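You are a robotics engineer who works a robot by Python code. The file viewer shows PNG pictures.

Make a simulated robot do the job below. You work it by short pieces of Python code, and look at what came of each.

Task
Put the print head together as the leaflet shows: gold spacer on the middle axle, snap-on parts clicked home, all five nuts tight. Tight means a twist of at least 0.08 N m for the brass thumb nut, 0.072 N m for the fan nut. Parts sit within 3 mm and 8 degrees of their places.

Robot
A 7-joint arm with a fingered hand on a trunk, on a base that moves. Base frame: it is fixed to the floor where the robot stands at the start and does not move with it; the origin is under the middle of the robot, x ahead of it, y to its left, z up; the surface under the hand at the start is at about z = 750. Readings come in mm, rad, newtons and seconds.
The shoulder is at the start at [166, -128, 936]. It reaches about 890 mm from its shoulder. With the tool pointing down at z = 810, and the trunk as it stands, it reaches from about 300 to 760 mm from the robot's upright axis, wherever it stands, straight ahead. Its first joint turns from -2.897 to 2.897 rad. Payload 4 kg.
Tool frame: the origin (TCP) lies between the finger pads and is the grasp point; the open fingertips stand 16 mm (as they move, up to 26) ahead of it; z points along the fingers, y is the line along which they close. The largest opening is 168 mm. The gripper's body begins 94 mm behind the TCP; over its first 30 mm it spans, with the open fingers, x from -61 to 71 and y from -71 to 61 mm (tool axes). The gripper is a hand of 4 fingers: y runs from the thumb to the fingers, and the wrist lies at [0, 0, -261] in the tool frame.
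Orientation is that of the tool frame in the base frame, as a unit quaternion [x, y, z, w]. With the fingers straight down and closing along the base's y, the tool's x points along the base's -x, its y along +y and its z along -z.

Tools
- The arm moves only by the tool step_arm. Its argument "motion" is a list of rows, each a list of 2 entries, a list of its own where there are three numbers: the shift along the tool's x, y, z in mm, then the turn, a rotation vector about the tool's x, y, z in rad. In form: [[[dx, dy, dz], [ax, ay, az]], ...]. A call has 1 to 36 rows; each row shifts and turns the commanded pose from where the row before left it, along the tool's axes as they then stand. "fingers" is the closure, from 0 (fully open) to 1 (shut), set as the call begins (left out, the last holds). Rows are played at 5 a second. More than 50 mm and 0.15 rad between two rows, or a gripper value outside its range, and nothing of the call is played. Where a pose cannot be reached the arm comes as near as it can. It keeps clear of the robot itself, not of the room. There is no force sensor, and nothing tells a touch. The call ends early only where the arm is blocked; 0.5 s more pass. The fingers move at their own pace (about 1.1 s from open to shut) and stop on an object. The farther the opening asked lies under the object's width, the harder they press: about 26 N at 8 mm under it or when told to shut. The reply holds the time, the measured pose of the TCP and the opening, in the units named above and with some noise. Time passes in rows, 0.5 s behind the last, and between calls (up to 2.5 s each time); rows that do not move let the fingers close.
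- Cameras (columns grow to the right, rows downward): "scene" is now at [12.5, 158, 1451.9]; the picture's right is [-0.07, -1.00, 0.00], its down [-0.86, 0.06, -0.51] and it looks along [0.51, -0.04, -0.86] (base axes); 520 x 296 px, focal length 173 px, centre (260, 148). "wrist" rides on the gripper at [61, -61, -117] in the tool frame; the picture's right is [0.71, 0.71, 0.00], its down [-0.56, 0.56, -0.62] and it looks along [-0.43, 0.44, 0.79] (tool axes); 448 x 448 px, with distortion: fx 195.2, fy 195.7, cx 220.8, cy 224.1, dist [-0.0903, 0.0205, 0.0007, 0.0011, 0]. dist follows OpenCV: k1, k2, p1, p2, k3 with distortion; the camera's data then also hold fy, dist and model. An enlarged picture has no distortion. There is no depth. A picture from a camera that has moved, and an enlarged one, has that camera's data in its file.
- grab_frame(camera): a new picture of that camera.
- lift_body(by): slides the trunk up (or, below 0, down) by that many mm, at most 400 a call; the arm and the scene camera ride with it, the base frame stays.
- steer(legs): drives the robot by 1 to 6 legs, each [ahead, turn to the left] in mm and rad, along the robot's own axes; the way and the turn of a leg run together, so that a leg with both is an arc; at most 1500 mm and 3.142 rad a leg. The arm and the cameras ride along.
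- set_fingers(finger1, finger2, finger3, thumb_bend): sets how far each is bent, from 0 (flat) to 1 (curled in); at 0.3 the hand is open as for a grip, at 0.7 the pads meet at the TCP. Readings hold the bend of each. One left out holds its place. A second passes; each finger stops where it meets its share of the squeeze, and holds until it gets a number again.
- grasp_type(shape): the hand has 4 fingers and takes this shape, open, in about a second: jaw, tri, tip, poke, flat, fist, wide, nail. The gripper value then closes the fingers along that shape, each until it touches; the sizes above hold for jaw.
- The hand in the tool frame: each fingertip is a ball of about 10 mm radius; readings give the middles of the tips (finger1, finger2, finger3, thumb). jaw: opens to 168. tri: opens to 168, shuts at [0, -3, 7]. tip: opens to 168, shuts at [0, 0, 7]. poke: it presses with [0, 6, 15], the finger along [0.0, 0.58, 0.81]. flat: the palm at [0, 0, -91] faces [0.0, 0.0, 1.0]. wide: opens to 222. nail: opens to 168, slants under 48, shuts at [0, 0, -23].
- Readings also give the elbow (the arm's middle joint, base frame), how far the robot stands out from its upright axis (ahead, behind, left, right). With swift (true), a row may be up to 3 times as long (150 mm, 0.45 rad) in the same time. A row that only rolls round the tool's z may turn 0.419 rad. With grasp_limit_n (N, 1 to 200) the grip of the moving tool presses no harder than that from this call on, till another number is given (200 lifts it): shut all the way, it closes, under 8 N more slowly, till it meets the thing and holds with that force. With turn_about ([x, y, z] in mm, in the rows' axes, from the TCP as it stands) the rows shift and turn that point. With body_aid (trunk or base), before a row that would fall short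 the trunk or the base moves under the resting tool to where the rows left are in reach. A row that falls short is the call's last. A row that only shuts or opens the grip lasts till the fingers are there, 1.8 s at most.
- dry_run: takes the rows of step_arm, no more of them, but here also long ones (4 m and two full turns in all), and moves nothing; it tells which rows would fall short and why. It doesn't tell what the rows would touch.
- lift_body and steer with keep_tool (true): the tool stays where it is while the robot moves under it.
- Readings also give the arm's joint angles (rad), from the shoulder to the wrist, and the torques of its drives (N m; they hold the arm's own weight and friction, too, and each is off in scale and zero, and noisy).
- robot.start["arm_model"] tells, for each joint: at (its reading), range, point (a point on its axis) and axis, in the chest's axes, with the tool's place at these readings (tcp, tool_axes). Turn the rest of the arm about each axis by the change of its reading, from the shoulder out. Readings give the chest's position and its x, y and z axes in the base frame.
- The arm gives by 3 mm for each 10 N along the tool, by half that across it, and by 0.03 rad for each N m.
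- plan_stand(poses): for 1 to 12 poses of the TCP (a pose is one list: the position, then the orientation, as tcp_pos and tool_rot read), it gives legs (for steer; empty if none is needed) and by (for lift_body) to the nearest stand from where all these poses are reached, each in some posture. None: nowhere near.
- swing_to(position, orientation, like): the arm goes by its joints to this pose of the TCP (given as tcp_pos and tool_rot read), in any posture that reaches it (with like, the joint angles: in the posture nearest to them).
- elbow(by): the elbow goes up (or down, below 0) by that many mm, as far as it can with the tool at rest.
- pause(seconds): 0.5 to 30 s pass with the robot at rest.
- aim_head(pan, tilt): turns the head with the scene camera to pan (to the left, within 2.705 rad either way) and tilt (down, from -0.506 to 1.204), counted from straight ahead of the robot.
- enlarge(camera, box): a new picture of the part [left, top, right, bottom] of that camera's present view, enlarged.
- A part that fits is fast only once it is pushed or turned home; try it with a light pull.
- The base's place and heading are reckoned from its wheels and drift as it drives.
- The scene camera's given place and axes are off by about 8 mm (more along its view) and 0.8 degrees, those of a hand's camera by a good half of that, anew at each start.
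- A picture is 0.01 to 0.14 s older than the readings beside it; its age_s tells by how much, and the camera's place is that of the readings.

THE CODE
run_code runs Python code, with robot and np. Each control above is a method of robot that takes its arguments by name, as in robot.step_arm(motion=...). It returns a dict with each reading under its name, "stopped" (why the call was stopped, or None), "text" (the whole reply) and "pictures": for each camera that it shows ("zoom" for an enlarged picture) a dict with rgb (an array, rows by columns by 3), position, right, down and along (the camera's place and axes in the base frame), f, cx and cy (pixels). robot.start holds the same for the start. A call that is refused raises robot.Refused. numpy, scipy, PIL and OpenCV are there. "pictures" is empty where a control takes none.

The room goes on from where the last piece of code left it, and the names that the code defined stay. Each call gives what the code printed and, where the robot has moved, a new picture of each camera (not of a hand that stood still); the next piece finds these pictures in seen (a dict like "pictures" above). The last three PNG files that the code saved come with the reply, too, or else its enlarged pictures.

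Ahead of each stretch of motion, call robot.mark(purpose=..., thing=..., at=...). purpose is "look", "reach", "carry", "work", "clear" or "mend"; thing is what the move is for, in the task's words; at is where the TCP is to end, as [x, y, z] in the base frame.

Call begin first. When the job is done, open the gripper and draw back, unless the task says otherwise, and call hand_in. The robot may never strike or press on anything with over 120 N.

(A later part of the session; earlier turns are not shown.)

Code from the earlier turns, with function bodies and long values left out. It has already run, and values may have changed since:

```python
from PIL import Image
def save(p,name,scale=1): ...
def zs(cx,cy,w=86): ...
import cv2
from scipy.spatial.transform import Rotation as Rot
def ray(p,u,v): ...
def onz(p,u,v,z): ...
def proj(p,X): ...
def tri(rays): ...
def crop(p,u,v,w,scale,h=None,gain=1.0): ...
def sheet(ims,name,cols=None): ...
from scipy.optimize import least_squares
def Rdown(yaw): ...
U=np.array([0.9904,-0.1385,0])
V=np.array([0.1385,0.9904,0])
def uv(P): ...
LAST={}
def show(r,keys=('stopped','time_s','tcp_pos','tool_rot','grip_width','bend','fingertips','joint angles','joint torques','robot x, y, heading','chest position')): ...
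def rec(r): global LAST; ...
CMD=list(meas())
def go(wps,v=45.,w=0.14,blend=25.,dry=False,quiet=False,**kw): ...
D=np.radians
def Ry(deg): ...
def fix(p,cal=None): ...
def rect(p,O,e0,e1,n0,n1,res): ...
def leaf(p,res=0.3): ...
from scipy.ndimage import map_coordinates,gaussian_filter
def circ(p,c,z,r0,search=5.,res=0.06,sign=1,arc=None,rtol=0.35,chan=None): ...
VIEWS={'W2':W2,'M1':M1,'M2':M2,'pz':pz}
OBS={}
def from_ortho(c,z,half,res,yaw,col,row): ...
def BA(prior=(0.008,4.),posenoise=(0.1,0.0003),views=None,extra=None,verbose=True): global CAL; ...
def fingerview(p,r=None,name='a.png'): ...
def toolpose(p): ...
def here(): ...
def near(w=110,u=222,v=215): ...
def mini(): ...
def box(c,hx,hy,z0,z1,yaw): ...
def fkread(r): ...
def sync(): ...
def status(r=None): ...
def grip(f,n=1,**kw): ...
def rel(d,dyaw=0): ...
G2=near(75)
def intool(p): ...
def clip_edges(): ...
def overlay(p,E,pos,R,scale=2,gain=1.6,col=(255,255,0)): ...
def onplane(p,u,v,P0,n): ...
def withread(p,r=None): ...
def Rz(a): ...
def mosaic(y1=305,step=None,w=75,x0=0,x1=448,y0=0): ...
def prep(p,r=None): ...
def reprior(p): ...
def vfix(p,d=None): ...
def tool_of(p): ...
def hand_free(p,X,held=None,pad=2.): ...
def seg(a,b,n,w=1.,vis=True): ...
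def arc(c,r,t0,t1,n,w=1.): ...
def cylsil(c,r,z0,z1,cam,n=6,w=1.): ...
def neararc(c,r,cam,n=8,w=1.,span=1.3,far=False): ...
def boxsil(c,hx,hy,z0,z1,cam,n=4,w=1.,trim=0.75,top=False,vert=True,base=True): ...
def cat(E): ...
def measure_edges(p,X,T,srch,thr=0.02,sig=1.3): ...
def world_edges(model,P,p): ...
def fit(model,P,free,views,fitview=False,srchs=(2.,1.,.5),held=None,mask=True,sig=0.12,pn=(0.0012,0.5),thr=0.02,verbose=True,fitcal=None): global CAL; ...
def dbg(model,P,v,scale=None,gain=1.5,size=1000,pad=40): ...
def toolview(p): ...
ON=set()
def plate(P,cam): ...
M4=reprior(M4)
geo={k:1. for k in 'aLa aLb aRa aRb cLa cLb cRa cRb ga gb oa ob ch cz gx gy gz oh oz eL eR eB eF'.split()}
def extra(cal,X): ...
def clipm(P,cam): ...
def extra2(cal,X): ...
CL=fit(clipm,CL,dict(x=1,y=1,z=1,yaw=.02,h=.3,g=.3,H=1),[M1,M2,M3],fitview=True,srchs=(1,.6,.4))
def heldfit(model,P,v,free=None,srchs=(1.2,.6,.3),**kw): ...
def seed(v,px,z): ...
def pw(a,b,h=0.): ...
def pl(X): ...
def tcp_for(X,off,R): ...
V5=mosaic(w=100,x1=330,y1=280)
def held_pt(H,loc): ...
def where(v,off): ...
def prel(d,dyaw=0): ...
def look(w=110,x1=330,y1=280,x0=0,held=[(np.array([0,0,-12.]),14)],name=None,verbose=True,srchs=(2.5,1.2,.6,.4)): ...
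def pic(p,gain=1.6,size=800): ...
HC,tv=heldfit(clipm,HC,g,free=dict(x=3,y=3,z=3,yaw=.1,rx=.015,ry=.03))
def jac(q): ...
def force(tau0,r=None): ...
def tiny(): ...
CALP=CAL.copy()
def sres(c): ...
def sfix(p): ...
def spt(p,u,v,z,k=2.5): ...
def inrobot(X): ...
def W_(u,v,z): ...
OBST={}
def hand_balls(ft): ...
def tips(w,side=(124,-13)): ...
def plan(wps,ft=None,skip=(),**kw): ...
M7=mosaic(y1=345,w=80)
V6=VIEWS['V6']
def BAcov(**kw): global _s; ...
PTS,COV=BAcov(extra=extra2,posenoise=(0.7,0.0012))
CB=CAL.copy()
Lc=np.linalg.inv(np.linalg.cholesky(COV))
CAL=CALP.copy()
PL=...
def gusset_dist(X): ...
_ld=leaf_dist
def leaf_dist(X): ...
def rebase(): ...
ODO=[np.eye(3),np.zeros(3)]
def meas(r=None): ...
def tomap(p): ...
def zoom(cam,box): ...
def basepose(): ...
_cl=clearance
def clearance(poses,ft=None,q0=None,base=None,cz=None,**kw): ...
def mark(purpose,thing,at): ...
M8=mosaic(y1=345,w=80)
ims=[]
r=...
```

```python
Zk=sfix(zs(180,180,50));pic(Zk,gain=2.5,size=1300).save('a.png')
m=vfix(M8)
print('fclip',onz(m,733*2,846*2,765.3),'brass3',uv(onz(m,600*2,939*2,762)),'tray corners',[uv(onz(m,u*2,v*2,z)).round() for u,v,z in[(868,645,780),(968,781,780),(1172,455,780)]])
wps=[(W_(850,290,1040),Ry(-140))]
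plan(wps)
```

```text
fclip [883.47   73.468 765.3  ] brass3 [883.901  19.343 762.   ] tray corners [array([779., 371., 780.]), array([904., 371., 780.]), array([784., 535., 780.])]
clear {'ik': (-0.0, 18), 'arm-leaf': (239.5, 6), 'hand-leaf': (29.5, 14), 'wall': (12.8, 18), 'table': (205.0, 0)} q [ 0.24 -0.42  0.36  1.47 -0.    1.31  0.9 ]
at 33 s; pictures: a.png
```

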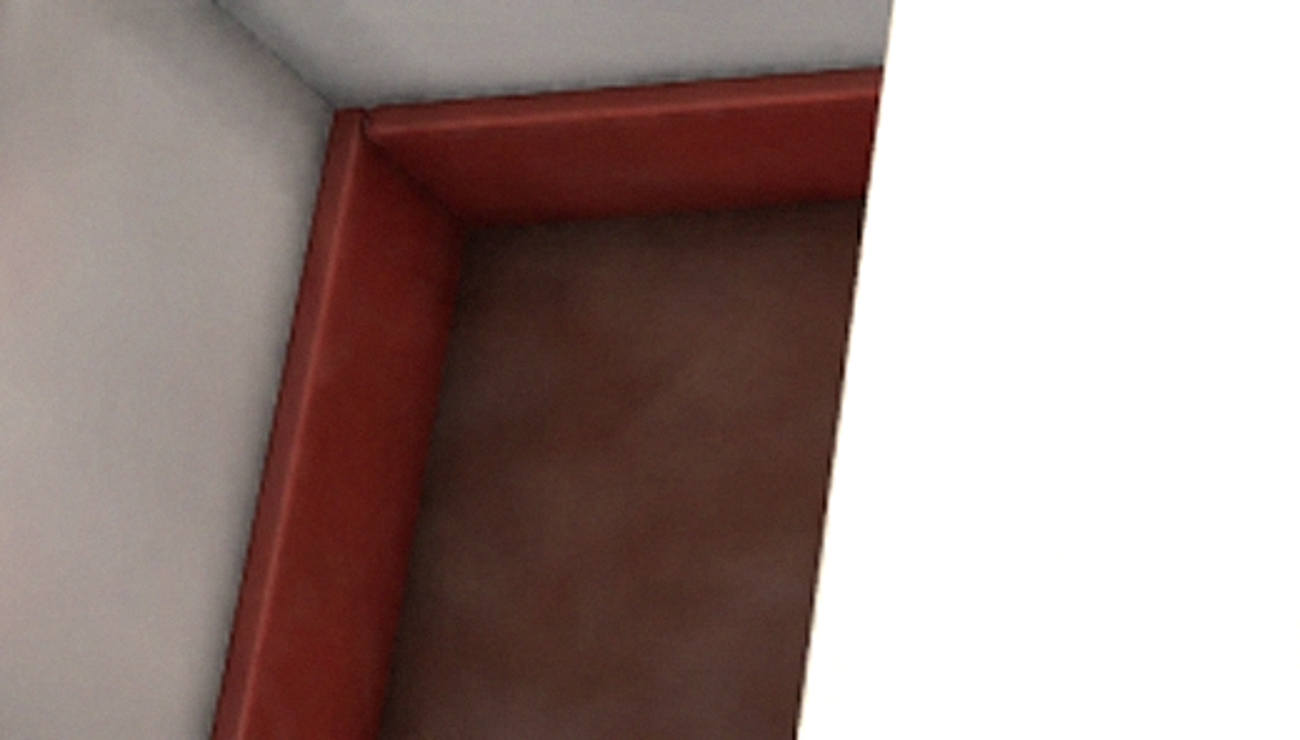

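```python
f_=lambda u,v,z:uv(onz(Zk,u/2.5,v/2.5,z)).round()
print('skirting foot',f_(470,226,0),f_(862,198,0),f_(380,738,0))
for z in(80,100,120): print(z,'front top',f_(368,138,z),f_(878,90,z),'wall',f_(340,108,z),f_(880,66,z))
print('table left edge',f_(893,0,750),f_(797,738,750))
Zt=sfix(zs(205,125,50));pic(Zt,size=1300).save('a.png')
# check the head camera's correction at this stand
for n,X in dict(ynut1=onz(m,955*2,341*2,760),brass1=onz(m,760*2,612*2,762),tray=onz(m,1172*2,455*2,780)).items():
    s_=sfix(tomap(seen['scene']));u=proj(s_,X);z_=sfix(zs(u[0],u[1],86));pp=proj(z_,X)
    im=crop(z_,pp[0],pp[1],40,8,gain=1.5);im.save(n+'.png');print(n,X)
sheet([Image.open(n+'.png') for n in('ynut1','brass1','tray')],'b.png');tiny()
```

```text
skirting foot [ 922. 1153.    0.] [ 923. 1016.    0.] [ 737. 1152.    0.]
80 front top [ 922. 1156.   80.] [928. 985.  80.] wall [ 934. 1167.   80.] [937. 986.  80.]
100 front top [ 913. 1146.  100.] [918. 977. 100.] wall [ 925. 1157.  100.] [927. 978. 100.]
120 front top [ 904. 1136.  120.] [909. 970. 120.] wall [ 915. 1147.  120.] [918. 970. 120.]
table left edge [633. 729. 750.] [493. 728. 750.]
ynut1 [745.848 378.19  760.   ]
brass1 [769.613 224.721 762.   ]
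tray [850.432 420.847 780.   ]
at 33 s; pictures: tray.png, b.png, z.png
```

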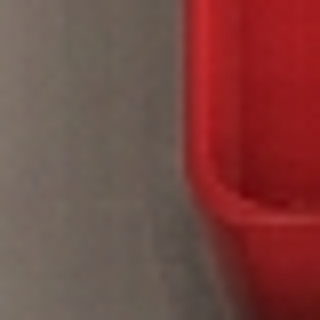

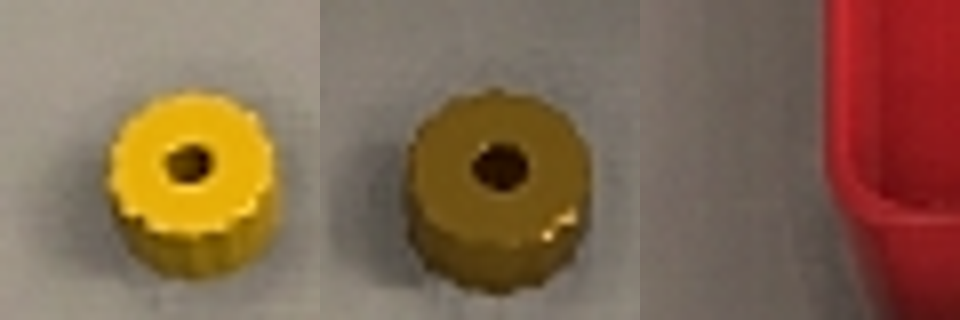

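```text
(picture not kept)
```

```python
WALL=935.
wps=[(W_(812,290,1045),Ry(-140))]
w,_=plan(wps)
mark('look','parts behind the leaflet',wps[-1][0])
go(wps)
```

```text
clear {'ik': (-0.0, 18), 'arm-leaf': (242.7, 5), 'hand-leaf': (52.3, 6), 'wall': (27.8, 18), 'table': (205.1, 0)} q [ 0.27 -0.48  0.22  1.64 -0.    1.28  0.93]
t 35.1 tcp [ 844.2  173.  1043.3] err [-0.2 -1.8 -1.7] roterr mrad [ 4. -1. -0.] yaw -140.0 w 31.6
   q [0.26, -0.459, 0.218, 1.649, -0.019, 1.272, 0.937] tau [0.02, -0.79, -11.56, -5.49, -0.04, -0.15, -0.07] cz 1105.0 tips [0.0, 25.7, 6.1] [-0.6, -23.6, 6.1]
at 35 s; pictures: scene, wrist
```

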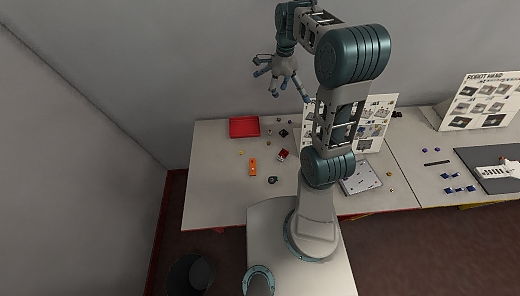

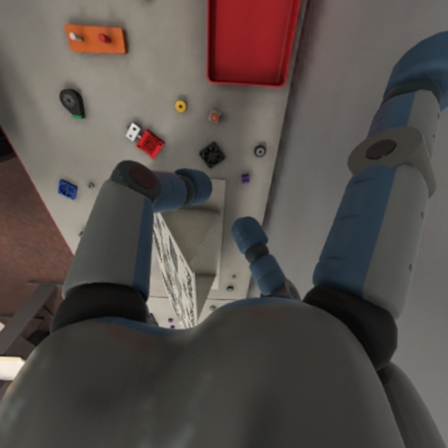

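```python
M9=mosaic(y1=335,w=80,x0=100,x1=400,y0=60);VIEWS['M9']=M9
Image.fromarray(np.clip(M9['rgb'][500:2200,700:2600]*1.4,0,255).astype(np.uint8)).resize((1425,1275)).save('a.png')
```

```text
at 35 s; pictures: a.png
```

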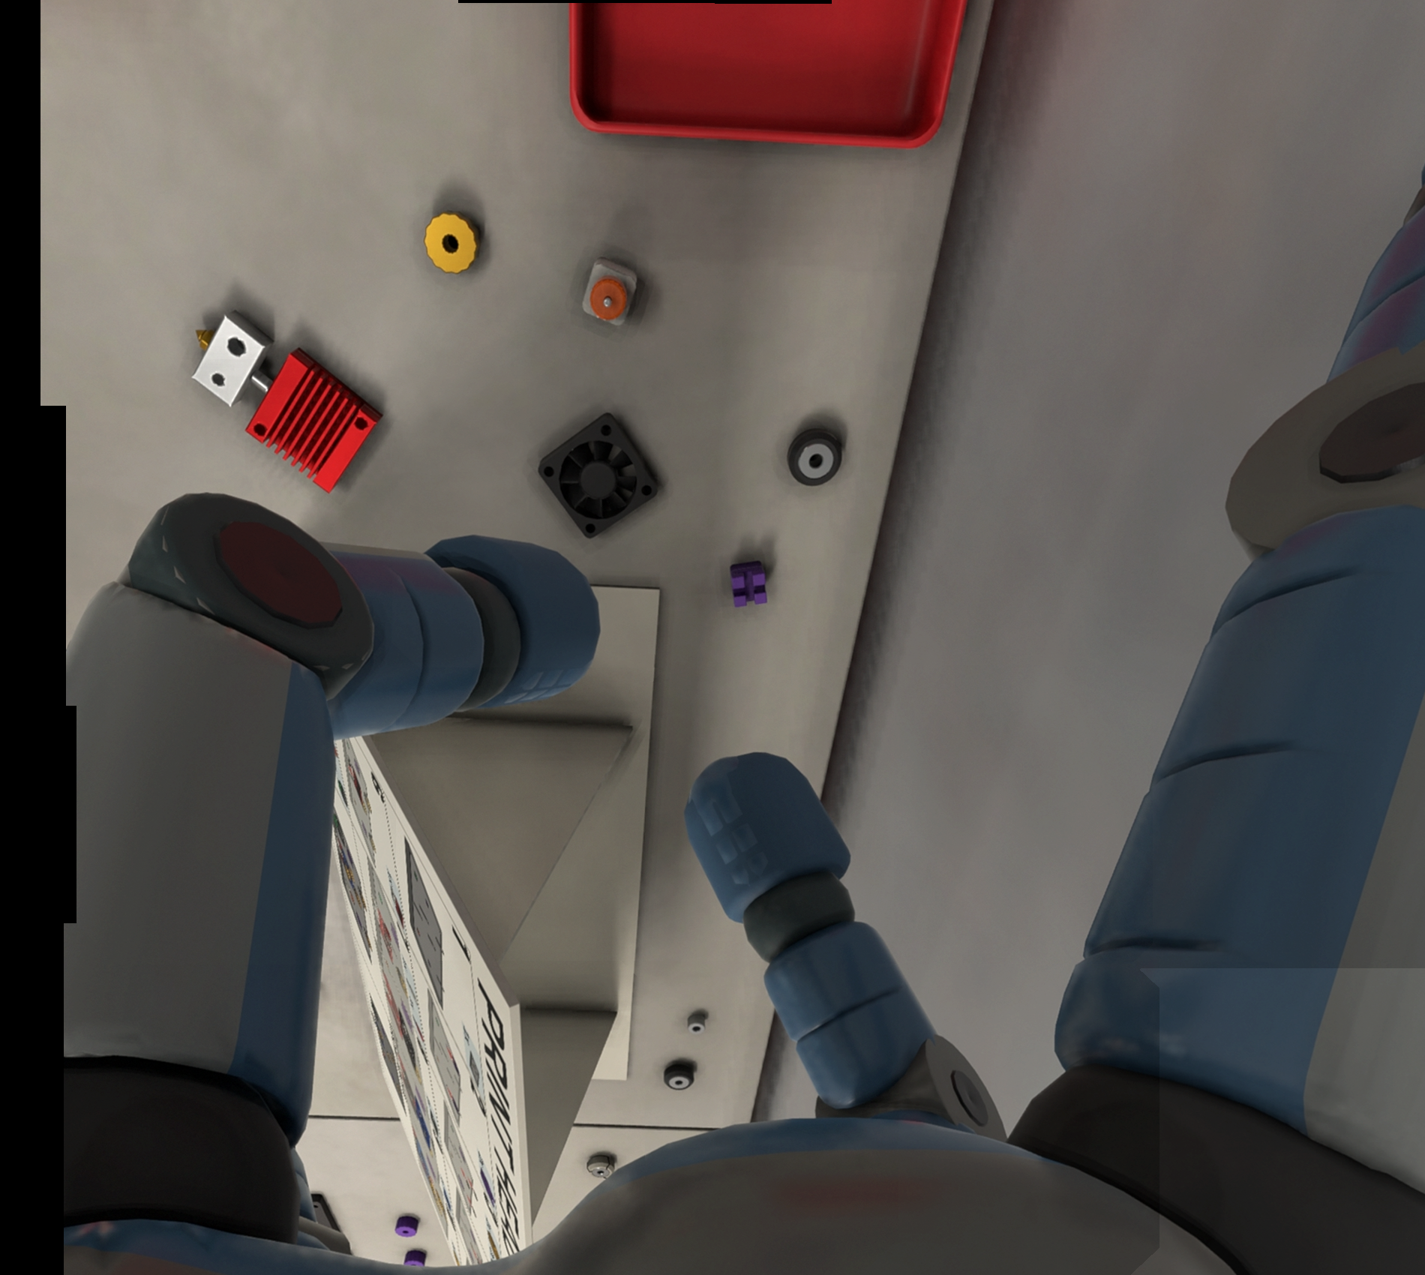

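```python
m=fix(M9);P9=lambda u,v:(700+(u+.5)/0.75-.5,500+(v+.5)/0.75-.5)
for n,u,v,z in [('spacer2',696,1027,758),('wheel3',679,1082,761),('fclip',750,593,765.3),('fwheel',815,461,761),('fan',597,481,760),('brass1',451,243,762),('foot BL',659,589,753),('foot BR',626,1079,753),('gus1',632,726,753),('gus2',616,1012,753),('back',880,530,750),('back',752,1120,750),('seam',600,1125,750),('cracked',600,1168,761),('tray',935,135,780),('tray',575,122,780)]:
    X=onz(m,*P9(u,v),z);print(n,X.round(1),uv(X).round(1))
print('top corner front',uv(onplane(m,*P9(510,1007),V*186,V)),'back',uv(onplane(m,*P9(521,1005),V*186,V)))
print('gusset top',uv(onplane(m,*P9(504,960),V*99,V)))
print('probe tip',tri([ray(m,*P9(607,302)),ray(vfix(M8),807*2,720*2)]))
t=intool(M7)
for nm,(u,v),P0,n in [('thumb knuckle .62',(537,634),(-12,0,0),(1,0,0)),('f2 knuckle .63',(995,978),(-12,0,0),(1,0,0)),('f1 knuckle .05',(1284,537),(0,-12,0),(0,1,0))]:
    print(nm,onplane(t,u*2,v*2,P0,np.array(n,float)))
print('thumb .67',onplane(intool(M4),585*2,663*2,(-12,0,0),np.array([1.,0,0])),'f2 .68',onplane(intool(M4),976*2,962*2,(-12,0,0),np.array([1.,0,0])),'f1 .27',onplane(intool(M4),1210*2,558*2,(0,-12,0),np.array([0,1.,0])))
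o=ortho_=None
def rect_tool(v,ax,off,rng,res=0.25):
    t=intool(v);e0=np.array([0,0,-1.]);e1=np.eye(3)[1-ax];O=np.eye(3)[ax]*off+e1*rng[0]+[0,0,110]
    im=rect(t,O,e0,e1,int(135/res),int((rng[1]-rng[0])/res),res);im=np.clip(im*1.7,0,255).astype(np.uint8)
    for k in range(rng[0],rng[1],10): cv2.line(im,(int((k-rng[0])/res),0),(int((k-rng[0])/res),im.shape[0]),(0,255,0) if k%50 else (255,0,0),1)
    for k in range(-20,110,10): cv2.line(im,(0,int((110-k)/res)),(im.shape[1],int((110-k)/res)),(0,255,0) if k%50 else (255,0,0),1)
    return Image.fromarray(im)
sheet([rect_tool(M7,0,-12,(-100,100)),rect_tool(M4,0,-12,(-100,100))],'a.png',1)
u=proj(sfix(tomap(seen['scene'])),meas()[0]+[0,0,90]);pic(zs(u[0],u[1]-10,190),size=1300).save('b.png')
```

```text
spacer2 [ 845.1 -279.5  758. ] [ 875.7 -159.8  758. ]
wheel3 [ 828.7 -343.4  761. ] [ 868.3 -225.3  761. ]
fclip [887.1  67.4 765.3] [869.3 189.6 765.3]
fwheel [917.1 126.9 761. ] [890.7 252.7 761. ]
fan [818.4 126.  760. ] [793.1 238.2 760. ]
brass1 [772.3 223.3 762. ] [733.9 328.1 762. ]
foot BL [842.7  67.6 753. ] [825.2 183.6 753. ]
foot BR [ 786.5 -348.   753. ] [ 827.1 -235.7  753. ]
gus1 [821.7 -13.4 753. ] [815.7 100.5 753. ]
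gus2 [ 787.1 -263.8  753. ] [ 816.1 -152.3  753. ]
back [951.5  87.8 750. ] [930.2 218.7 750. ]
back [ 886.3 -419.1  750. ] [ 935.8 -292.3  750. ]
seam [ 757.7 -416.7  750. ] [ 808.2 -307.8  750. ]
cracked [ 752.6 -465.9  761. ] [ 809.9 -357.2  761. ]
tray [951.6 241.8 780. ] [909.  371.3 780. ]
tray [826.6 256.3 780. ] [783.2 368.3 780. ]
top corner front [ 782.672  186.014 1016.608] back [ 785.436  186.014 1015.834]
gusset top [765.937  99.007 925.415]
probe tip (array([832.048, 201.224, 783.908]), array([0.295, 0.295]))
thumb knuckle .62 [-12.    -59.027  44.126]
f2 knuckle .63 [-12.     53.241  43.834]
f1 knuckle .05 [-81.442 -12.     56.047]
thumb .67 [-12.    -51.962  42.629] f2 .68 [-12.     46.109  43.304] f1 .27 [-76.695 -12.     51.879]
at 35 s; pictures: a.png, b.png
```

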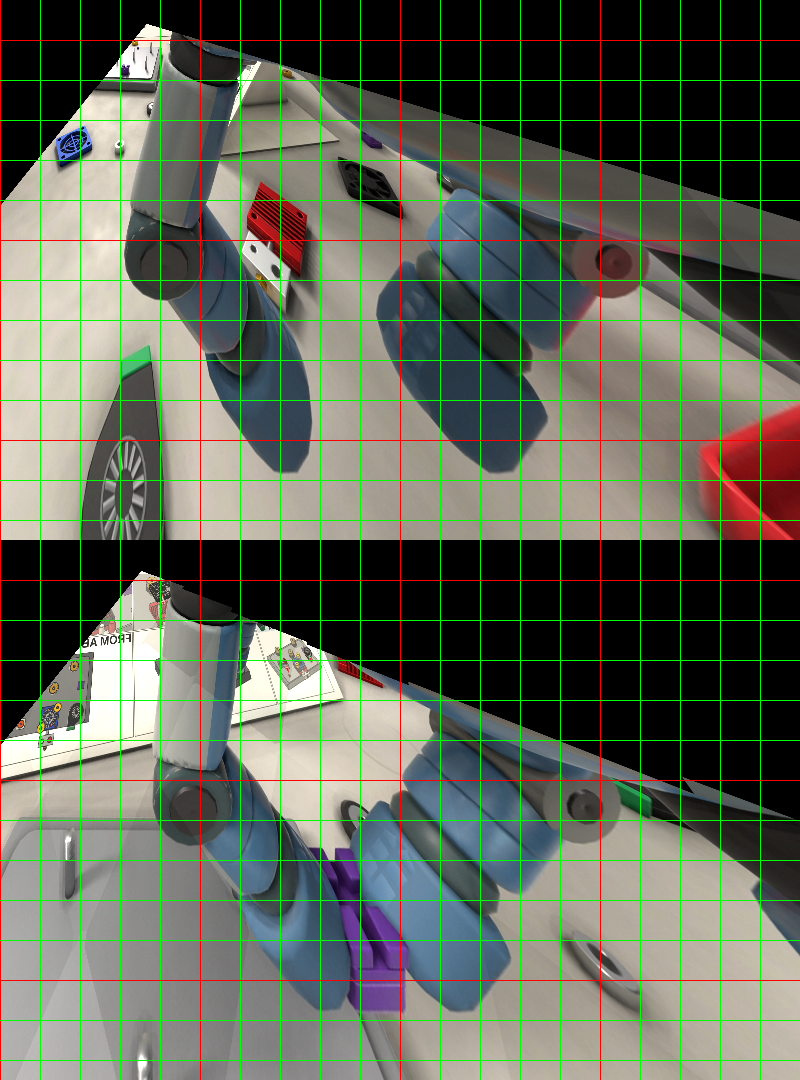

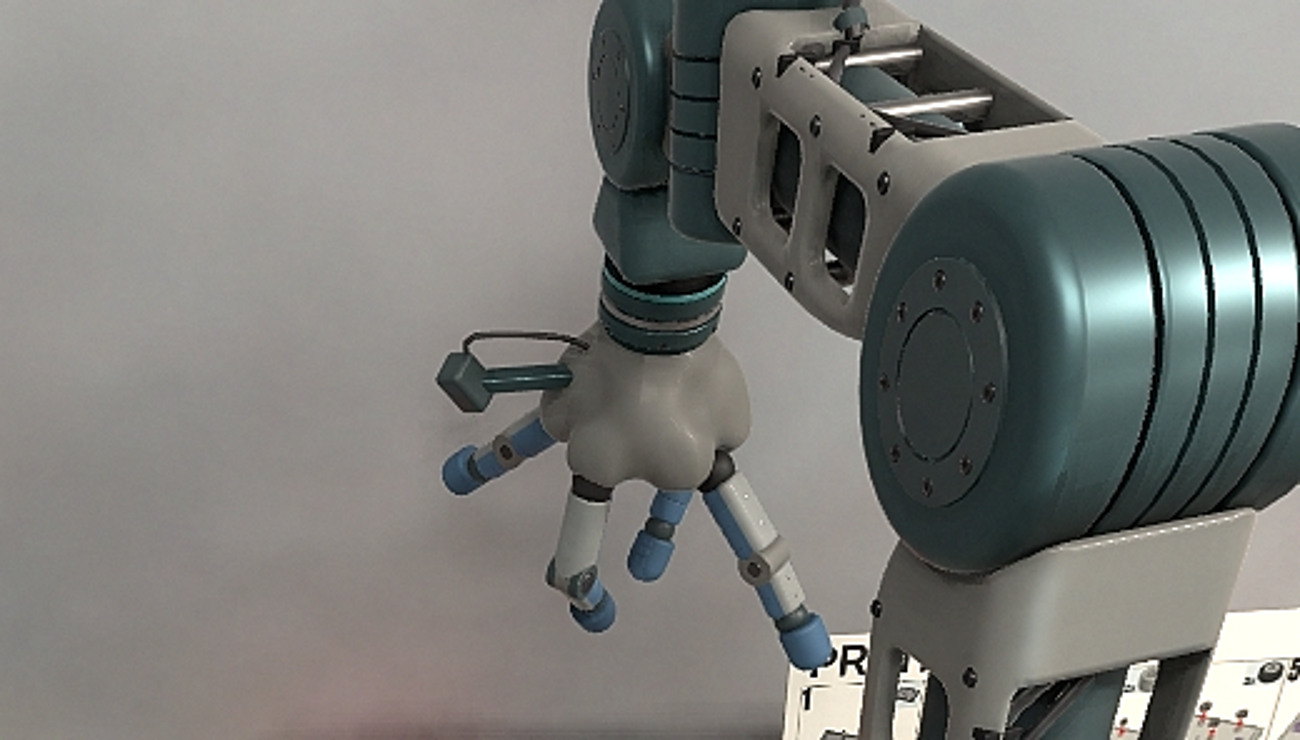

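```python
M9b=mosaic(y1=300,w=100,x0=250,x1=448,y0=0)
def wallrect(p,u,res=1.):
    im=rect(p,W_(u,560,1000),np.array([0,0,-1.]),-V,240,560,res).astype(np.float32)
    a,b=np.meshgrid(np.arange(240)*res,np.arange(560)*res,indexing='ij');X=(W_(u,560,1000)+a[...,None]*np.array([0,0,-1.])-b[...,None]*V).reshape(-1,3)
    ok=hand_free(p,X,pad=3).reshape(240,560)&(im.min(2)>0)&(1000-a>800)
    ok=cv2.erode(ok.astype(np.uint8),np.ones((5,5),np.uint8)).astype(np.float32)
    g=np.log(im[...,1]+1);bl=lambda s:gaussian_filter(g*ok,s)/(gaussian_filter(ok,s)+1e-6)
    return (bl(1.5)-bl(7))*ok,ok
res_=[]
for u in range(905,985,4):
    a,ma=wallrect(vfix(M8),u);b,mb=wallrect(fix(M9b),u);k=cv2.erode((ma*mb).astype(np.uint8),np.ones((9,9),np.uint8))>0
    res_.append((u,round(float(np.corrcoef(a[k],b[k])[0,1]),2),int(k.sum())))
print(res_)
a,_=wallrect(vfix(M8),940);b,_=wallrect(fix(M9b),940)
Image.fromarray(np.clip(128+np.vstack([a,b])*12000,0,255).astype(np.uint8)).resize((1120,960)).save('a.png')
```

```text
[(905, 0.21, 8579), (909, -0.57, 8194), (913, 0.24, 7803), (917, 0.29, 7403), (921, 0.04, 6947), (925, 0.17, 6474), (929, 0.39, 5972), (933, 0.5, 5451), (937, 0.29, 4947), (941, 0.36, 4461), (945, 0.28, 4006), (949, 0.23, 3577), (953, 0.08, 3162), (957, 0.03, 2782), (961, -0.11, 2415), (965, -0.07, 2083), (969, 0.08, 1785), (973, -0.14, 1505), (977, 0.11, 1253), (981, 0.1, 1030)]
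at 35 s; pictures: a.png
```

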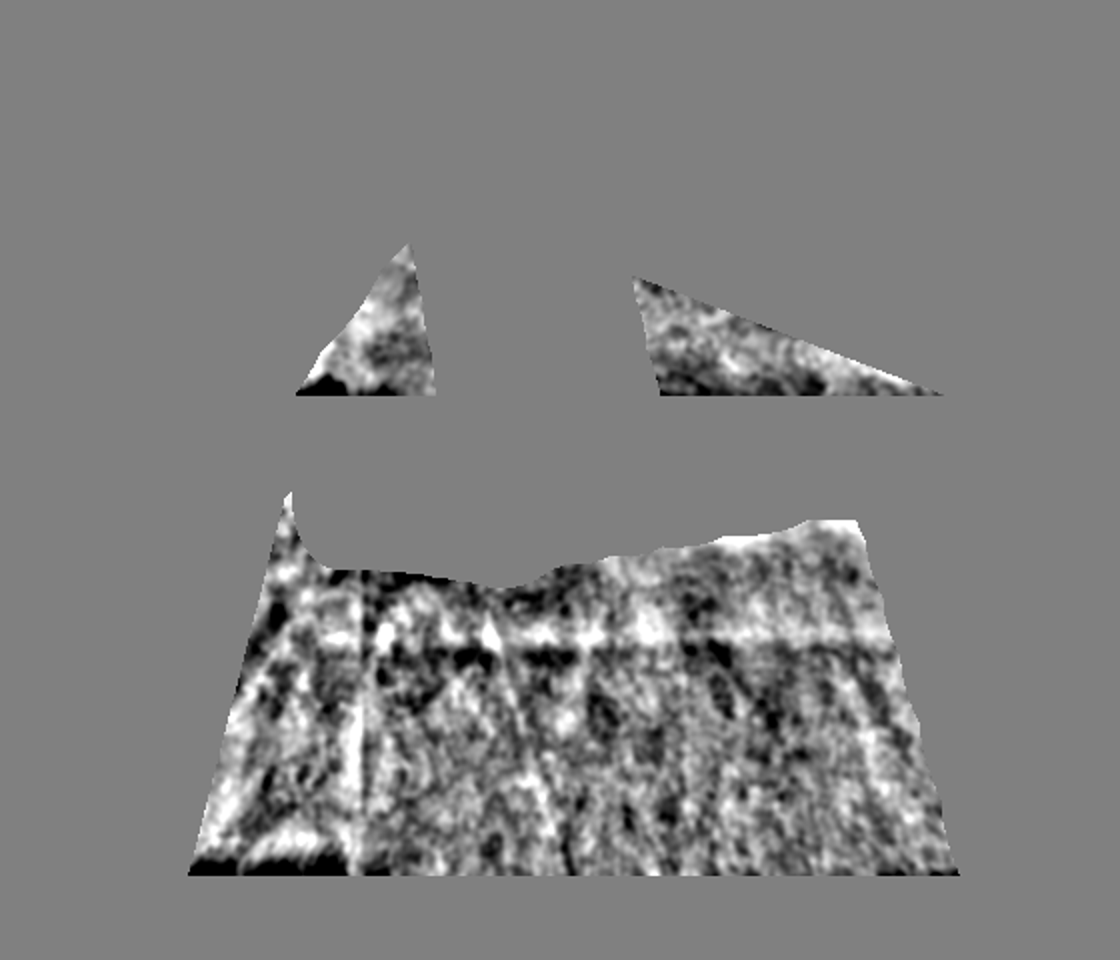

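```python
def hand_balls(ft):
    B=[]
    for f in np.array(ft,float):
        r=np.hypot(f[0],f[1]);e=np.array([f[0],f[1],0])/r
        kr=np.interp(r,[10,14,24.5,45,98,124],[46,49,56,64,77,81.5]);kz=np.interp(r,[10,24,98,124],[43,44,52,56]);K=e*kr-[0,0,kz];Bs=e*45-[0,0,105]
        for t in np.linspace(0,1,6): B.append((*(f+(K-f)*t),12.5-1.5*t));B.append((*(K+(Bs-K)*t),11))
        B.append((*(e*40-[0,0,112]),21))
    B+=[(0,0,-125,50),(0,0,-160,36),(0,0,-195,40),(0,0,-225,43),(64,-64,-122,22),(48,-48,-135,16)]
    return np.array(B)
LEAF1=W_(784,186,1016)
OBST.update(fclip=(885,69,11.3,765.5),fwheel=(915,127,12,761),probe=(831,201,12,785),fan=(817,126,28,760),brass1=(771,224,11,762),spacer2=(843,-279,6.5,758),wheel3=(826,-343,12,761),cracked=(750,-466,12,761))
OBST.pop('tray')
for k,u in enumerate(np.linspace(790,897,9)): OBST['tray%d'%k]=(*W_(u,378,0)[:2],10,781)
for k,v in enumerate(np.linspace(390,530,9)): OBST['trayf%d'%k]=(*W_(788,v,0)[:2],10,781)
sync()
wps=[(W_(835,290,1040),Ry(-100)),(W_(848,270,900),Ry(-91)),(W_(852,192,820),Ry(-91))]
w,_=plan(wps,blend=35)
if min(v[0] for k,v in w.items() if k!='ik')>8:
    mark('reach','second purple clip',(885,69,768))
    go(wps,blend=35,fingers=0.835)
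```

```text
clear {'ik': (-0.0, 35), 'arm-leaf': (44.1, 35), 'hand-leaf': (25.9, 8), 'wall': (15.9, 35), 'table': (51.4, 35)} q [ 0.49 -0.53  0.76  1.65 -0.    0.73 -0.1 ]
t 38.4 tcp [871.   70.9 820.4] err [ 0.6 -1.3  0.4] roterr mrad [0. 3. 0.] yaw -91.0 w 27.3
   q [0.51, -0.553, 0.775, 1.635, 0.002, 0.733, -0.093] tau [0.34, -0.75, -15.82, -3.88, 0.04, 0.03, -0.04] cz 1107.6 tips [0.5, 22.9, 7.3] [0.2, -22.4, 6.8]
at 38 s; pictures: scene, wrist
```

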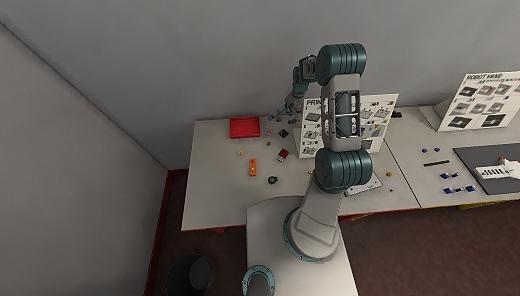

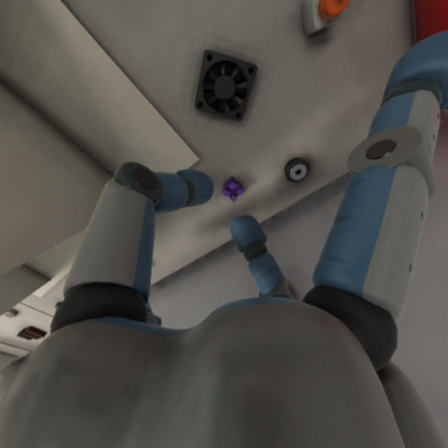

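```python
M10=mosaic(y1=305,w=85,x0=120);VIEWS['M10']=M10;save(M10,'a.png',0.5)
CL.update(h=7.97,H=15.3)
c=onz(M10,*(ray and (0,0)),0) if False else None
def frompx(v,px,z):
    """from a pixel of the plain wrist picture"""
    s=robot.start['pictures']['wrist'];x,y=cv2.undistortPoints(np.array([[px]],float),np.array([[s['f'],0,s['cx']],[0,s['fy'],s['cy']],[0,0,1]]),np.array(s['dist']))[0,0]
    p=vfix(v);return onz(p,p['cx']+p['f']*x,p['cy']+p['f']*y,z)
c=frompx(M10,(233.3,190),765.3);print(c)
C2=fit(clipm,dict(CL,x=c[0],y=c[1],z=765.3,yaw=D(-1)),dict(x=3,y=3,z=.7,yaw=.1),[M10],srchs=(2,1,.5),mask=False)
dbg(clipm,C2,M10,size=500).save('b.png')
m=fix(M10);print('clip u',uv(np.array([C2['x'],C2['y'],C2['z']])),'back',uv(frompx(M10,(300,200),750)),uv(frompx(M10,(175,275),750)),'wheel',uv(frompx(M10,(297.5,171.5),761)),'foot',uv(frompx(M10,(199,162),753)))
def wallrect(p,u,res=1.,v0=420):
    im=rect(p,W_(u,v0,900),np.array([0,0,-1.]),-V,130,420,res).astype(np.float32)
    a,b=np.meshgrid(np.arange(130)*res,np.arange(420)*res,indexing='ij');X=(W_(u,v0,900)+a[...,None]*np.array([0,0,-1.])-b[...,None]*V).reshape(-1,3)
    ok=hand_free(p,X,pad=1).reshape(130,420)&(im.min(2)>0)
    ok=cv2.erode(ok.astype(np.uint8),np.ones((3,3),np.uint8)).astype(np.float32)
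    g=np.log(im[...,1]+1);bl=lambda s:gaussian_filter(g*ok,s)/(gaussian_filter(ok,s)+1e-6)
    h=(bl(1.5)-bl(5))*ok;h-=(h.sum(1)/(ok.sum(1)+1e-6))[:,None]*ok
    return np.clip(h,-.01,.01),ok
for A_,B_ in [(fix(M9b),m),(fix(M9b),vfix(M8)),(vfix(M8),m)]:
  res_=[]
  for u in range(921,965,3):
    a,ma=wallrect(A_,u);b,mb=wallrect(B_,u);k=cv2.erode((ma*mb).astype(np.uint8),np.ones((7,7),np.uint8))>0
    res_.append((u,round(float(np.corrcoef(a[k],b[k])[0,1]),2)))
  print(k.sum(),res_)
```

```text
[884.036  71.958 765.3  ]
  view 0 edges 48/48 inl 48 mad 0.024
   x=886.00(0.14) y=69.80(0.12) z=764.83(0.34) yaw=4.29(0.25)
clip u [867.828 191.84  764.827] back [928.025 241.581 750.   ] [935.514  33.188 750.   ] wheel [888.823 253.096 761.   ] foot [826.202 181.962 753.   ]
2573 [(921, 0.06), (924, -0.14), (927, 0.11), (930, -0.12), (933, 0.08), (936, 0.08), (939, -0.06), (942, -0.03), (945, 0.02), (948, 0.03), (951, 0.03), (954, 0.1), (957, 0.07), (960, -0.03), (963, -0.06)]
12697 [(921, 0.03), (924, -0.09), (927, 0.02), (930, 0.05), (933, -0.03), (936, 0.02), (939, 0.08), (942, 0.25), (945, 0.36), (948, 0.11), (951, 0.12), (954, 0.13), (957, 0.08), (960, 0.02), (963, 0.02)]
2235 [(921, 0.14), (924, 0.21), (927, 0.19), (930, 0.25), (933, 0.26), (936, 0.16), (939, 0.13), (942, 0.11), (945, 0.09), (948, 0.06), (951, 0.04), (954, 0.02), (957, 0.02), (960, -0.02), (963, -0.06)]
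at 38 s; pictures: a.png, b.png
```

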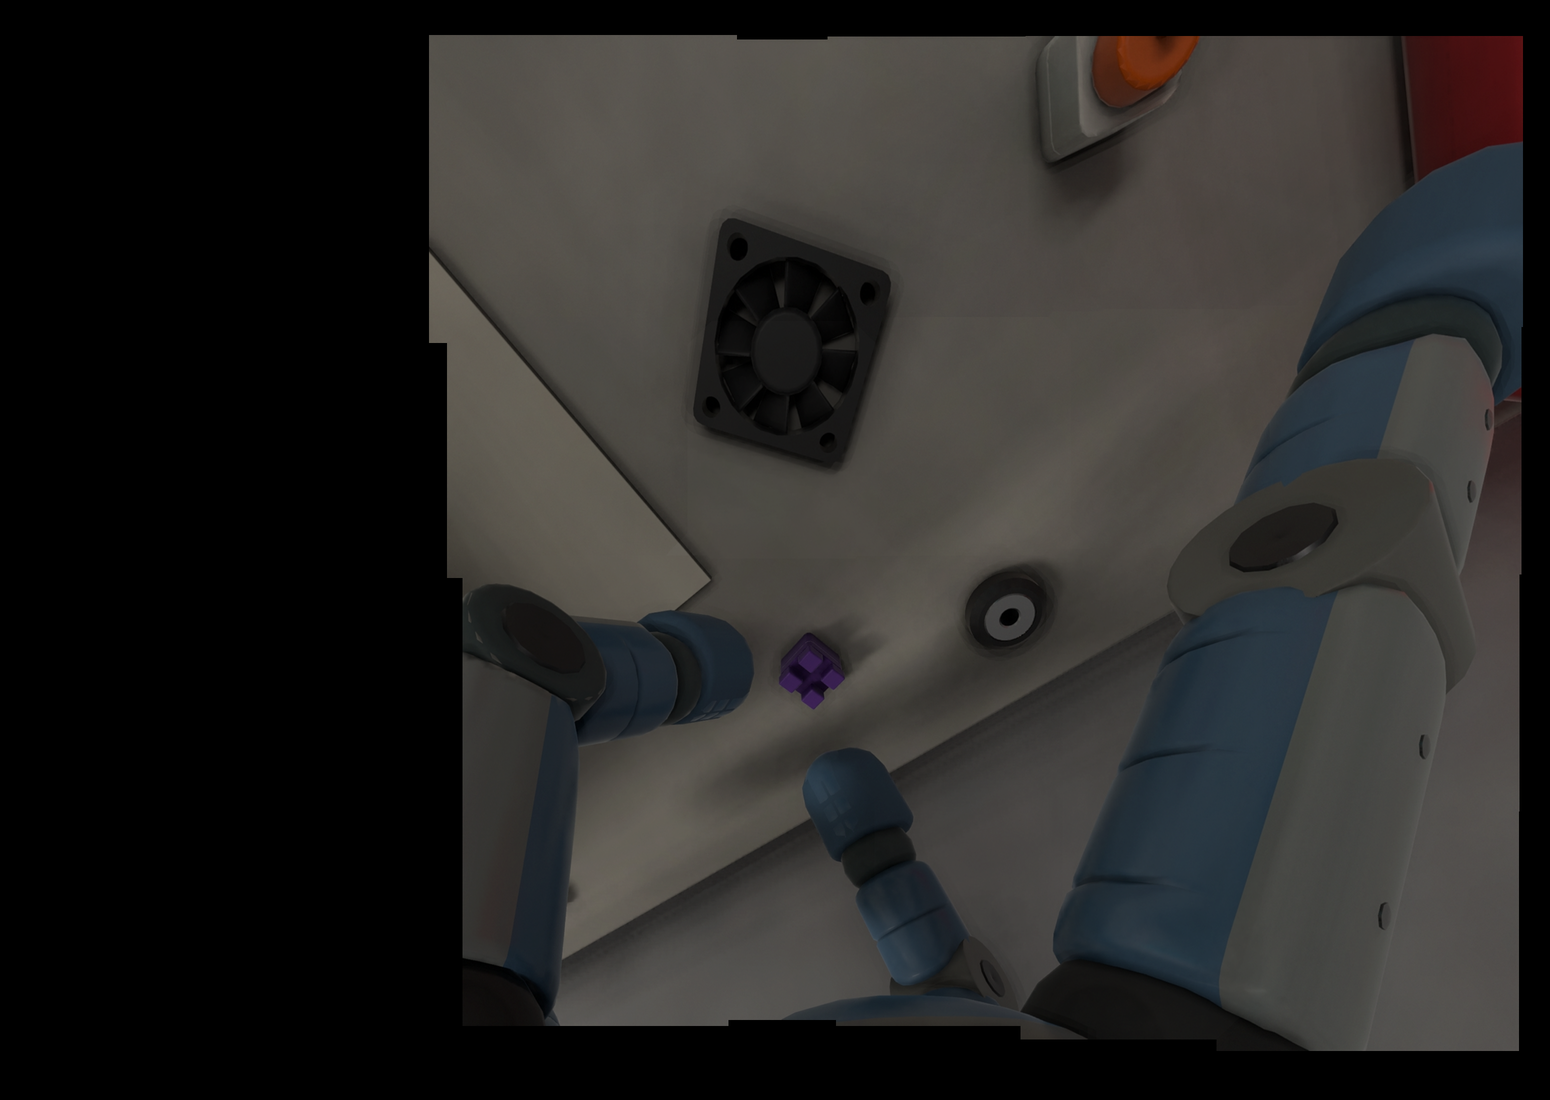

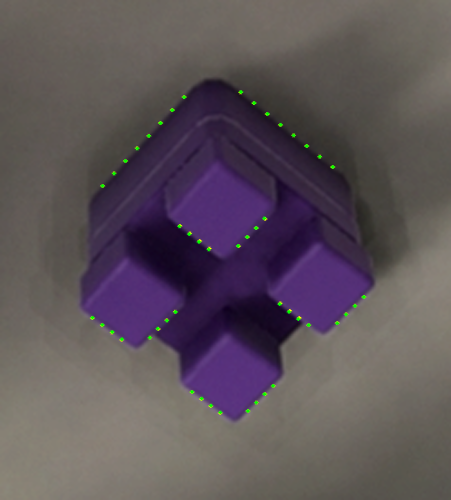

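```python
WALL=942.
tau_free=np.array(LAST['joint torques'])
CMD[0],CMD[1]=tool_of(M10)
R_=Ry(4.3-90);wps=[(np.array([884.5,69.7,795]),R_),(np.array([884.5,69.7,768.2]),R_)]
w,_=plan(wps,blend=10,skip=('fclip',))
go(wps,v=15,blend=10);print('F',force(tau_free))
```

```text
clear {'ik': (-0.0, 6), 'arm-leaf': (23.1, 6), 'hand-leaf': (31.8, 0), 'wall': (11.2, 4), 'table': (-1.6, 6)} q [ 0.5  -0.53  0.94  1.54 -0.    0.66 -0.19]
t 39.9 tcp [885.4  70.4 766.5] err [ 0.9  0.7 -1.7] roterr mrad [-3. -0. -0.] yaw -85.7 w 27.3
   q [0.485, -0.524, 0.944, 1.536, 0.002, 0.663, -0.19] tau [0.38, -0.77, -16.23, -3.64, -0.05, -0.05, -0.01] cz 1107.6 tips [0.5, 22.9, 7.3] [0.2, -22.4, 6.8]
F [0.154 0.198 0.213]
at 40 s; pictures: scene, wrist
```

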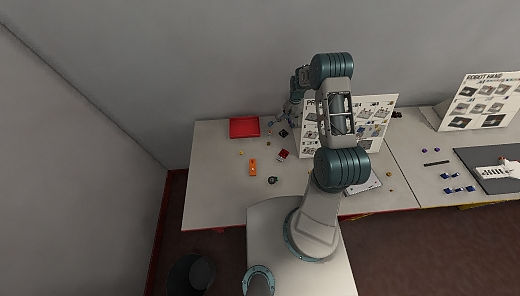

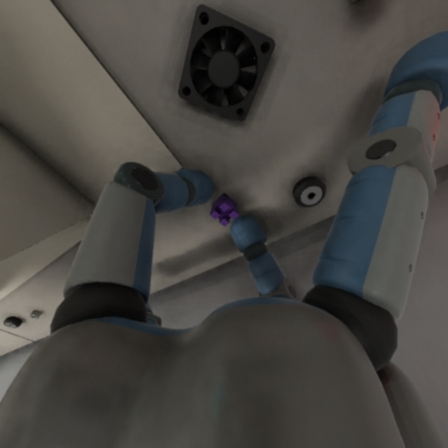

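```python
g=near(75)
H2,tv=heldfit(clipm,dict(CL,x=0,y=1.5,z=-3.3,yaw=0,rx=0,ry=0),g,free=dict(x=3,y=3,z=3,yaw=.1),srchs=(3,1.5,.6,.3))
sheet([pic(g,size=600),dbg(clipm,H2,tv,size=500)],'a.png')
```

```text
view 0 edges 48/48 inl 48 mad 0.026
   x=0.88(0.13) y=2.10(0.13) z=-3.97(0.27) yaw=-0.18(0.27)
at 40 s; pictures: a.png
```

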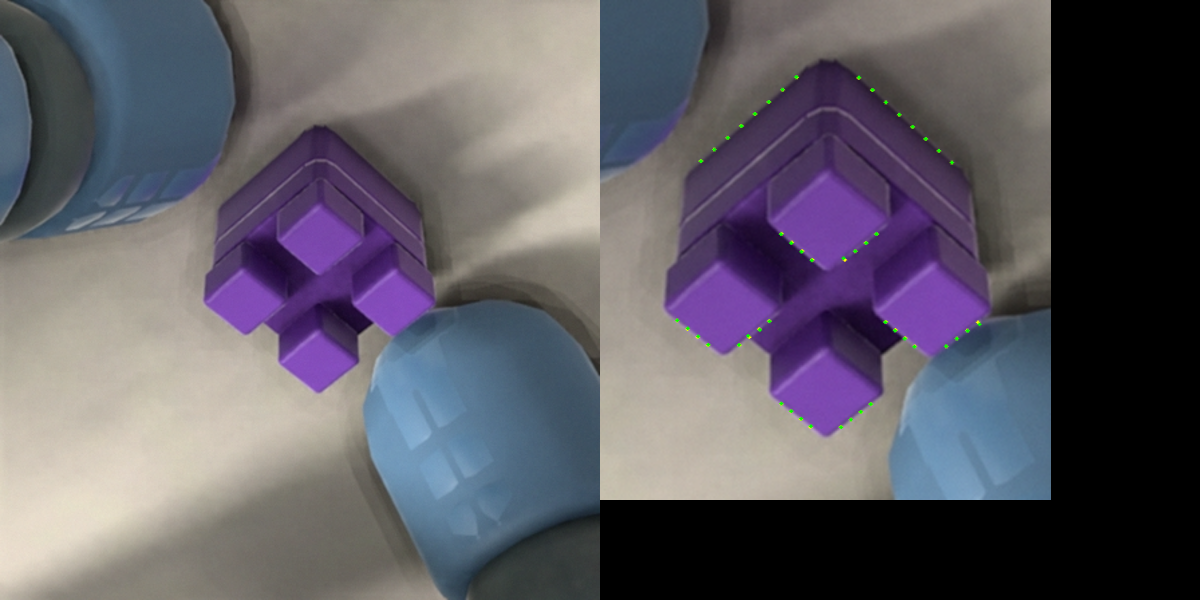

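```python
grip(0.95);print(LAST['fingertips'])
mark('carry','second purple clip',pw(-3,-68,19))
sync();OBST.pop('fclip')
go([rel((-3,0,25))],v=15)
g=near(75)
H2,tv=heldfit(clipm,dict(H2,y=0),g,free=dict(x=3,y=3,z=3,yaw=.1,rx=.015,ry=.03),srchs=(2,1.2,.6,.3))
sheet([pic(g,size=600),dbg(clipm,H2,tv,size=500)],'a.png');print(LAST['fingertips'])
```

```text
t 41.3 tcp [885.1  70.4 766.3] err [ 0.6  0.7 -1.9] roterr mrad [-3. -0. -0.] yaw -85.7 w 15.3
   q [0.487, -0.525, 0.944, 1.536, 0.002, 0.661, -0.19] tau [0.16, -0.54, -16.56, -4.02, 0.01, -0.01, -0.01] cz 1107.6 tips [0.1, 15.1, 6.2] [0.1, -13.8, 5.0]
[[114.1, 0.0, -5.0], [0.1, 15.1, 6.2], [-114.2, 0.4, -4.9], [0.1, -13.8, 5.0]]
t 42.4 tcp [882.2  72.5 792.5] err [0.1 2.1 1.2] roterr mrad [-0. -0. -0.] yaw -85.7 w 15.7
   q [0.492, -0.534, 0.869, 1.576, 0.002, 0.698, -0.187] tau [-0.56, 0.09, -16.47, -4.39, -0.11, -0.01, -0.05] cz 1107.6 tips [0.1, 15.1, 6.2] [0.1, -13.8, 5.0]
  view 0 edges 39/48 inl 37 mad 0.019
   x=1.23(0.25) y=0.76(0.25) z=-2.65(0.48) yaw=0.47(0.38) rx=-0.93(0.59) ry=0.40(0.37)
[[101.6, 0.4, 3.2], [0.1, 15.1, 6.2], [-96.8, -0.5, 4.9], [0.1, -13.8, 5.0]]
at 42 s; pictures: scene, wrist, a.png
```

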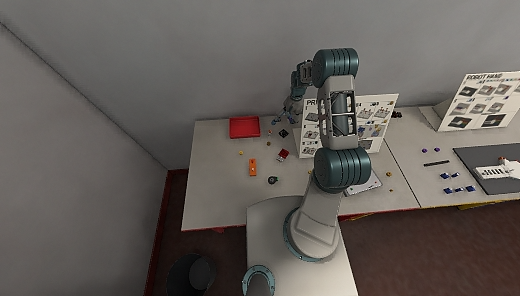

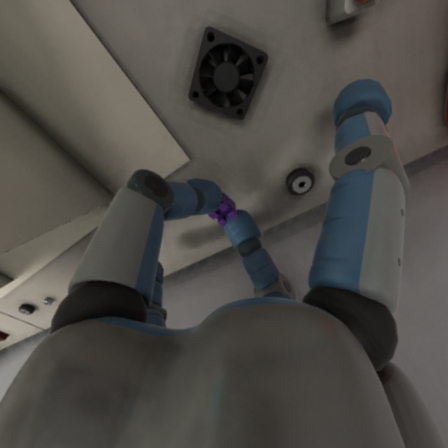

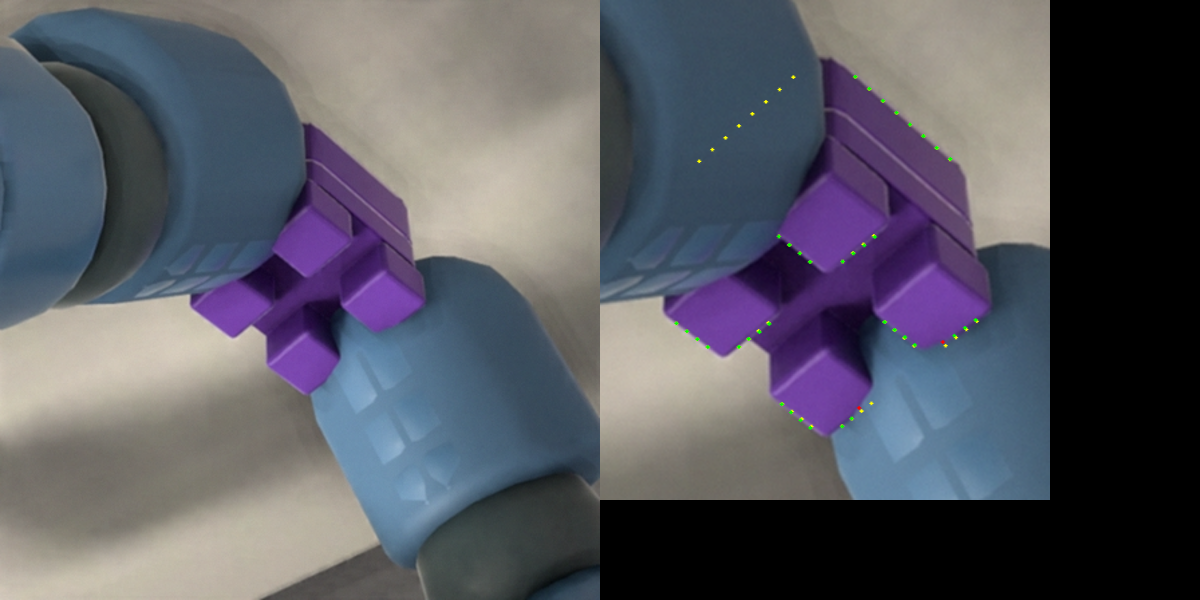

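```python
OFF=held_pt(H2,(0,0,-H2['H']));print(OFF)
Rt=Rdown(PL['yaw']-D(90)-H2['yaw']);T=tcp_for(pw(-3,-68.1,9),OFF,Rt)
sync()
wps=[(W_(850,215,835),Ry(-88)),(W_(835,335,845),Ry(-90)),(W_(620,335,845),Ry(-90)),(W_(540,130,850),Rt),(T+[0,0,52],Rt),(T,Rt)]
w,_=plan(wps,blend=35)
d=go(wps,blend=35,dry=True)
if min(v[0] for k,v in w.items() if k!='ik')>4 and 'every row' in d['text']: go(wps,blend=35)
```

```text
[  1.123   0.511 -17.948]
clear {'ik': (-0.0, 75), 'arm-leaf': (39.2, 0), 'hand-leaf': (34.8, 3), 'wall': (19.8, 0), 'table': (28.4, 0), 'plate': (8.2, 75)} q [ 1.66 -0.94  0.62  2.04 -0.    0.48 -0.92]
22 every row is in reach
fingertips at the last pose, as now bent (base frame): [[496.0, -106.0, 797.0], [516.0, -206.0, 795.0], [505.0, -304.0, 796.0], [487.0, -207.0, 796.0]]
t 47.4 tcp [ 500.6 -206.8  799.5] err [-0.3 -1.7 -1.4] roterr mrad [-1.  1. -3.] yaw -87.4 w 16.3
   q [1.768, -1.079, 0.654, 1.965, 0.003, 0.522, -0.888] tau [0.54, -0.86, -13.7, -2.92, 0.04, -0.12, 0.02] cz 1105.4 tips [0.0, 13.7, 5.7] [0.1, -13.8, 5.0]
at 47 s; pictures: scene, wrist
```

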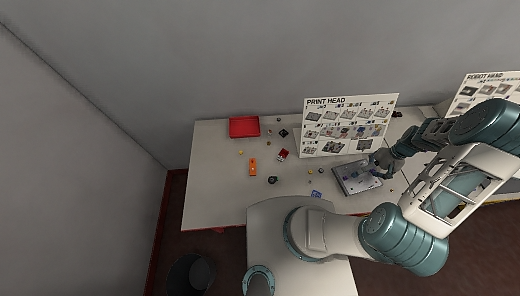

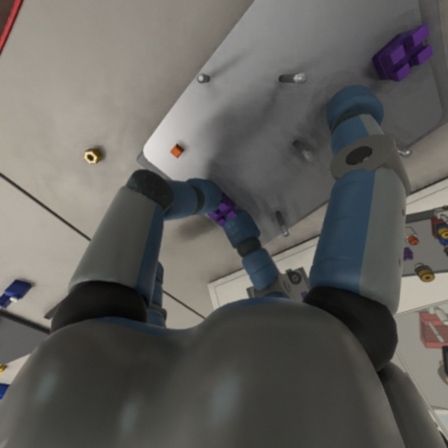

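```python
v=look(w=100,x0=60,x1=448,y1=290,name='V11',srchs=(4,2.5,1.2,.6,.4));g=near(75)
PLb=fit(plate,PL,{k:x*.4 for k,x in geo.items() if k not in('cLa','cLb')},[M4,V5,V6,M7,v],fitview=True,srchs=(.6,.4),pn=(0.0015,1.2))
H2,tv=heldfit(clipm,H2,g,free=dict(x=3,y=3,z=3,yaw=.1,rx=.015,ry=.03))
OFF=held_pt(H2,(0,0,-H2['H']));print(OFF,where(v,OFF),'stud',PLb['cRa'],PLb['cRb'])
dbg(plate,PLb,v,size=1400).save('a.png')
```

```text
view 0 edges 128/280 inl 123 mad 0.040 d [ 1.4 -1.6 -0.2] [ 0.18 -0.59 -0.41] sd [0.13 0.13 0.07]
  tool in plate [ -5.15 -68.13  26.16] tilt mrad [-4.9 -1.5] yaw -90.69 true-read [-1.3  0.4  0.6]
  view 0 edges 200/280 inl 196 mad 0.023 d [-0.4  0.1  0.5] [-0.89  0.12 -0.1 ] sd [0.19 0.2  0.17]
  view 1 edges 188/280 inl 177 mad 0.028 d [-0.  -0.8  0. ] [0.81 0.12 0.67] sd [0.11 0.15 0.12]
  view 2 edges 189/280 inl 179 mad 0.028 d [ 0.3 -0.1  1.1] [ 0.2   0.16 -0.66] sd [0.1  0.14 0.11]
  view 3 edges 105/280 inl 96 mad 0.061 d [-0.2  0.5 -1.9] [-0.49 -0.21  0.38] sd [0.56 0.38 0.63]
  view 4 edges 127/280 inl 123 mad 0.030 d [ 1.1 -1.4 -0.1] [ 0.14 -0.62 -0.43] sd [0.14 0.15 0.11]
   aLa=39.73(0.08) aLb=44.66(0.15) aRa=39.98(0.06) aRb=-44.93(0.04) cRa=-2.89(0.04) cRb=-68.17(0.06) ga=-54.97(0.05) gb=62.22(0.08) oa=-56.66(0.05) ob=-63.33(0.07) ch=3.09(0.03) cz=3.69(0.09) gx=4.01(0.03) gy=4.02(0.07) gz=4.11(0.33) oh=3.83(0.04) oz=2.57(0.22) eL=85.04(0.07) eR=-84.75(0.07) eB=58.85(0.08) eF=-76.83(0.04) ra=2.43(0.01) rs=1.97(0.01) sBa=-38.98(0.03) sBb=16.05(0.03) sFa=-71.01(0.03) sFb=-15.98(0.03)
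  view 0 edges 38/48 inl 31 mad 0.048
   x=-0.76(0.30) y=-1.84(0.31) z=1.92(0.60) yaw=-0.41(0.42) rx=-2.08(0.73) ry=-1.68(0.39)
[ -0.32   -2.402 -13.362] [ -7.617 -67.808  12.832] stud -2.8900535509856176 -68.16572393731832
at 47 s; pictures: a.png
```

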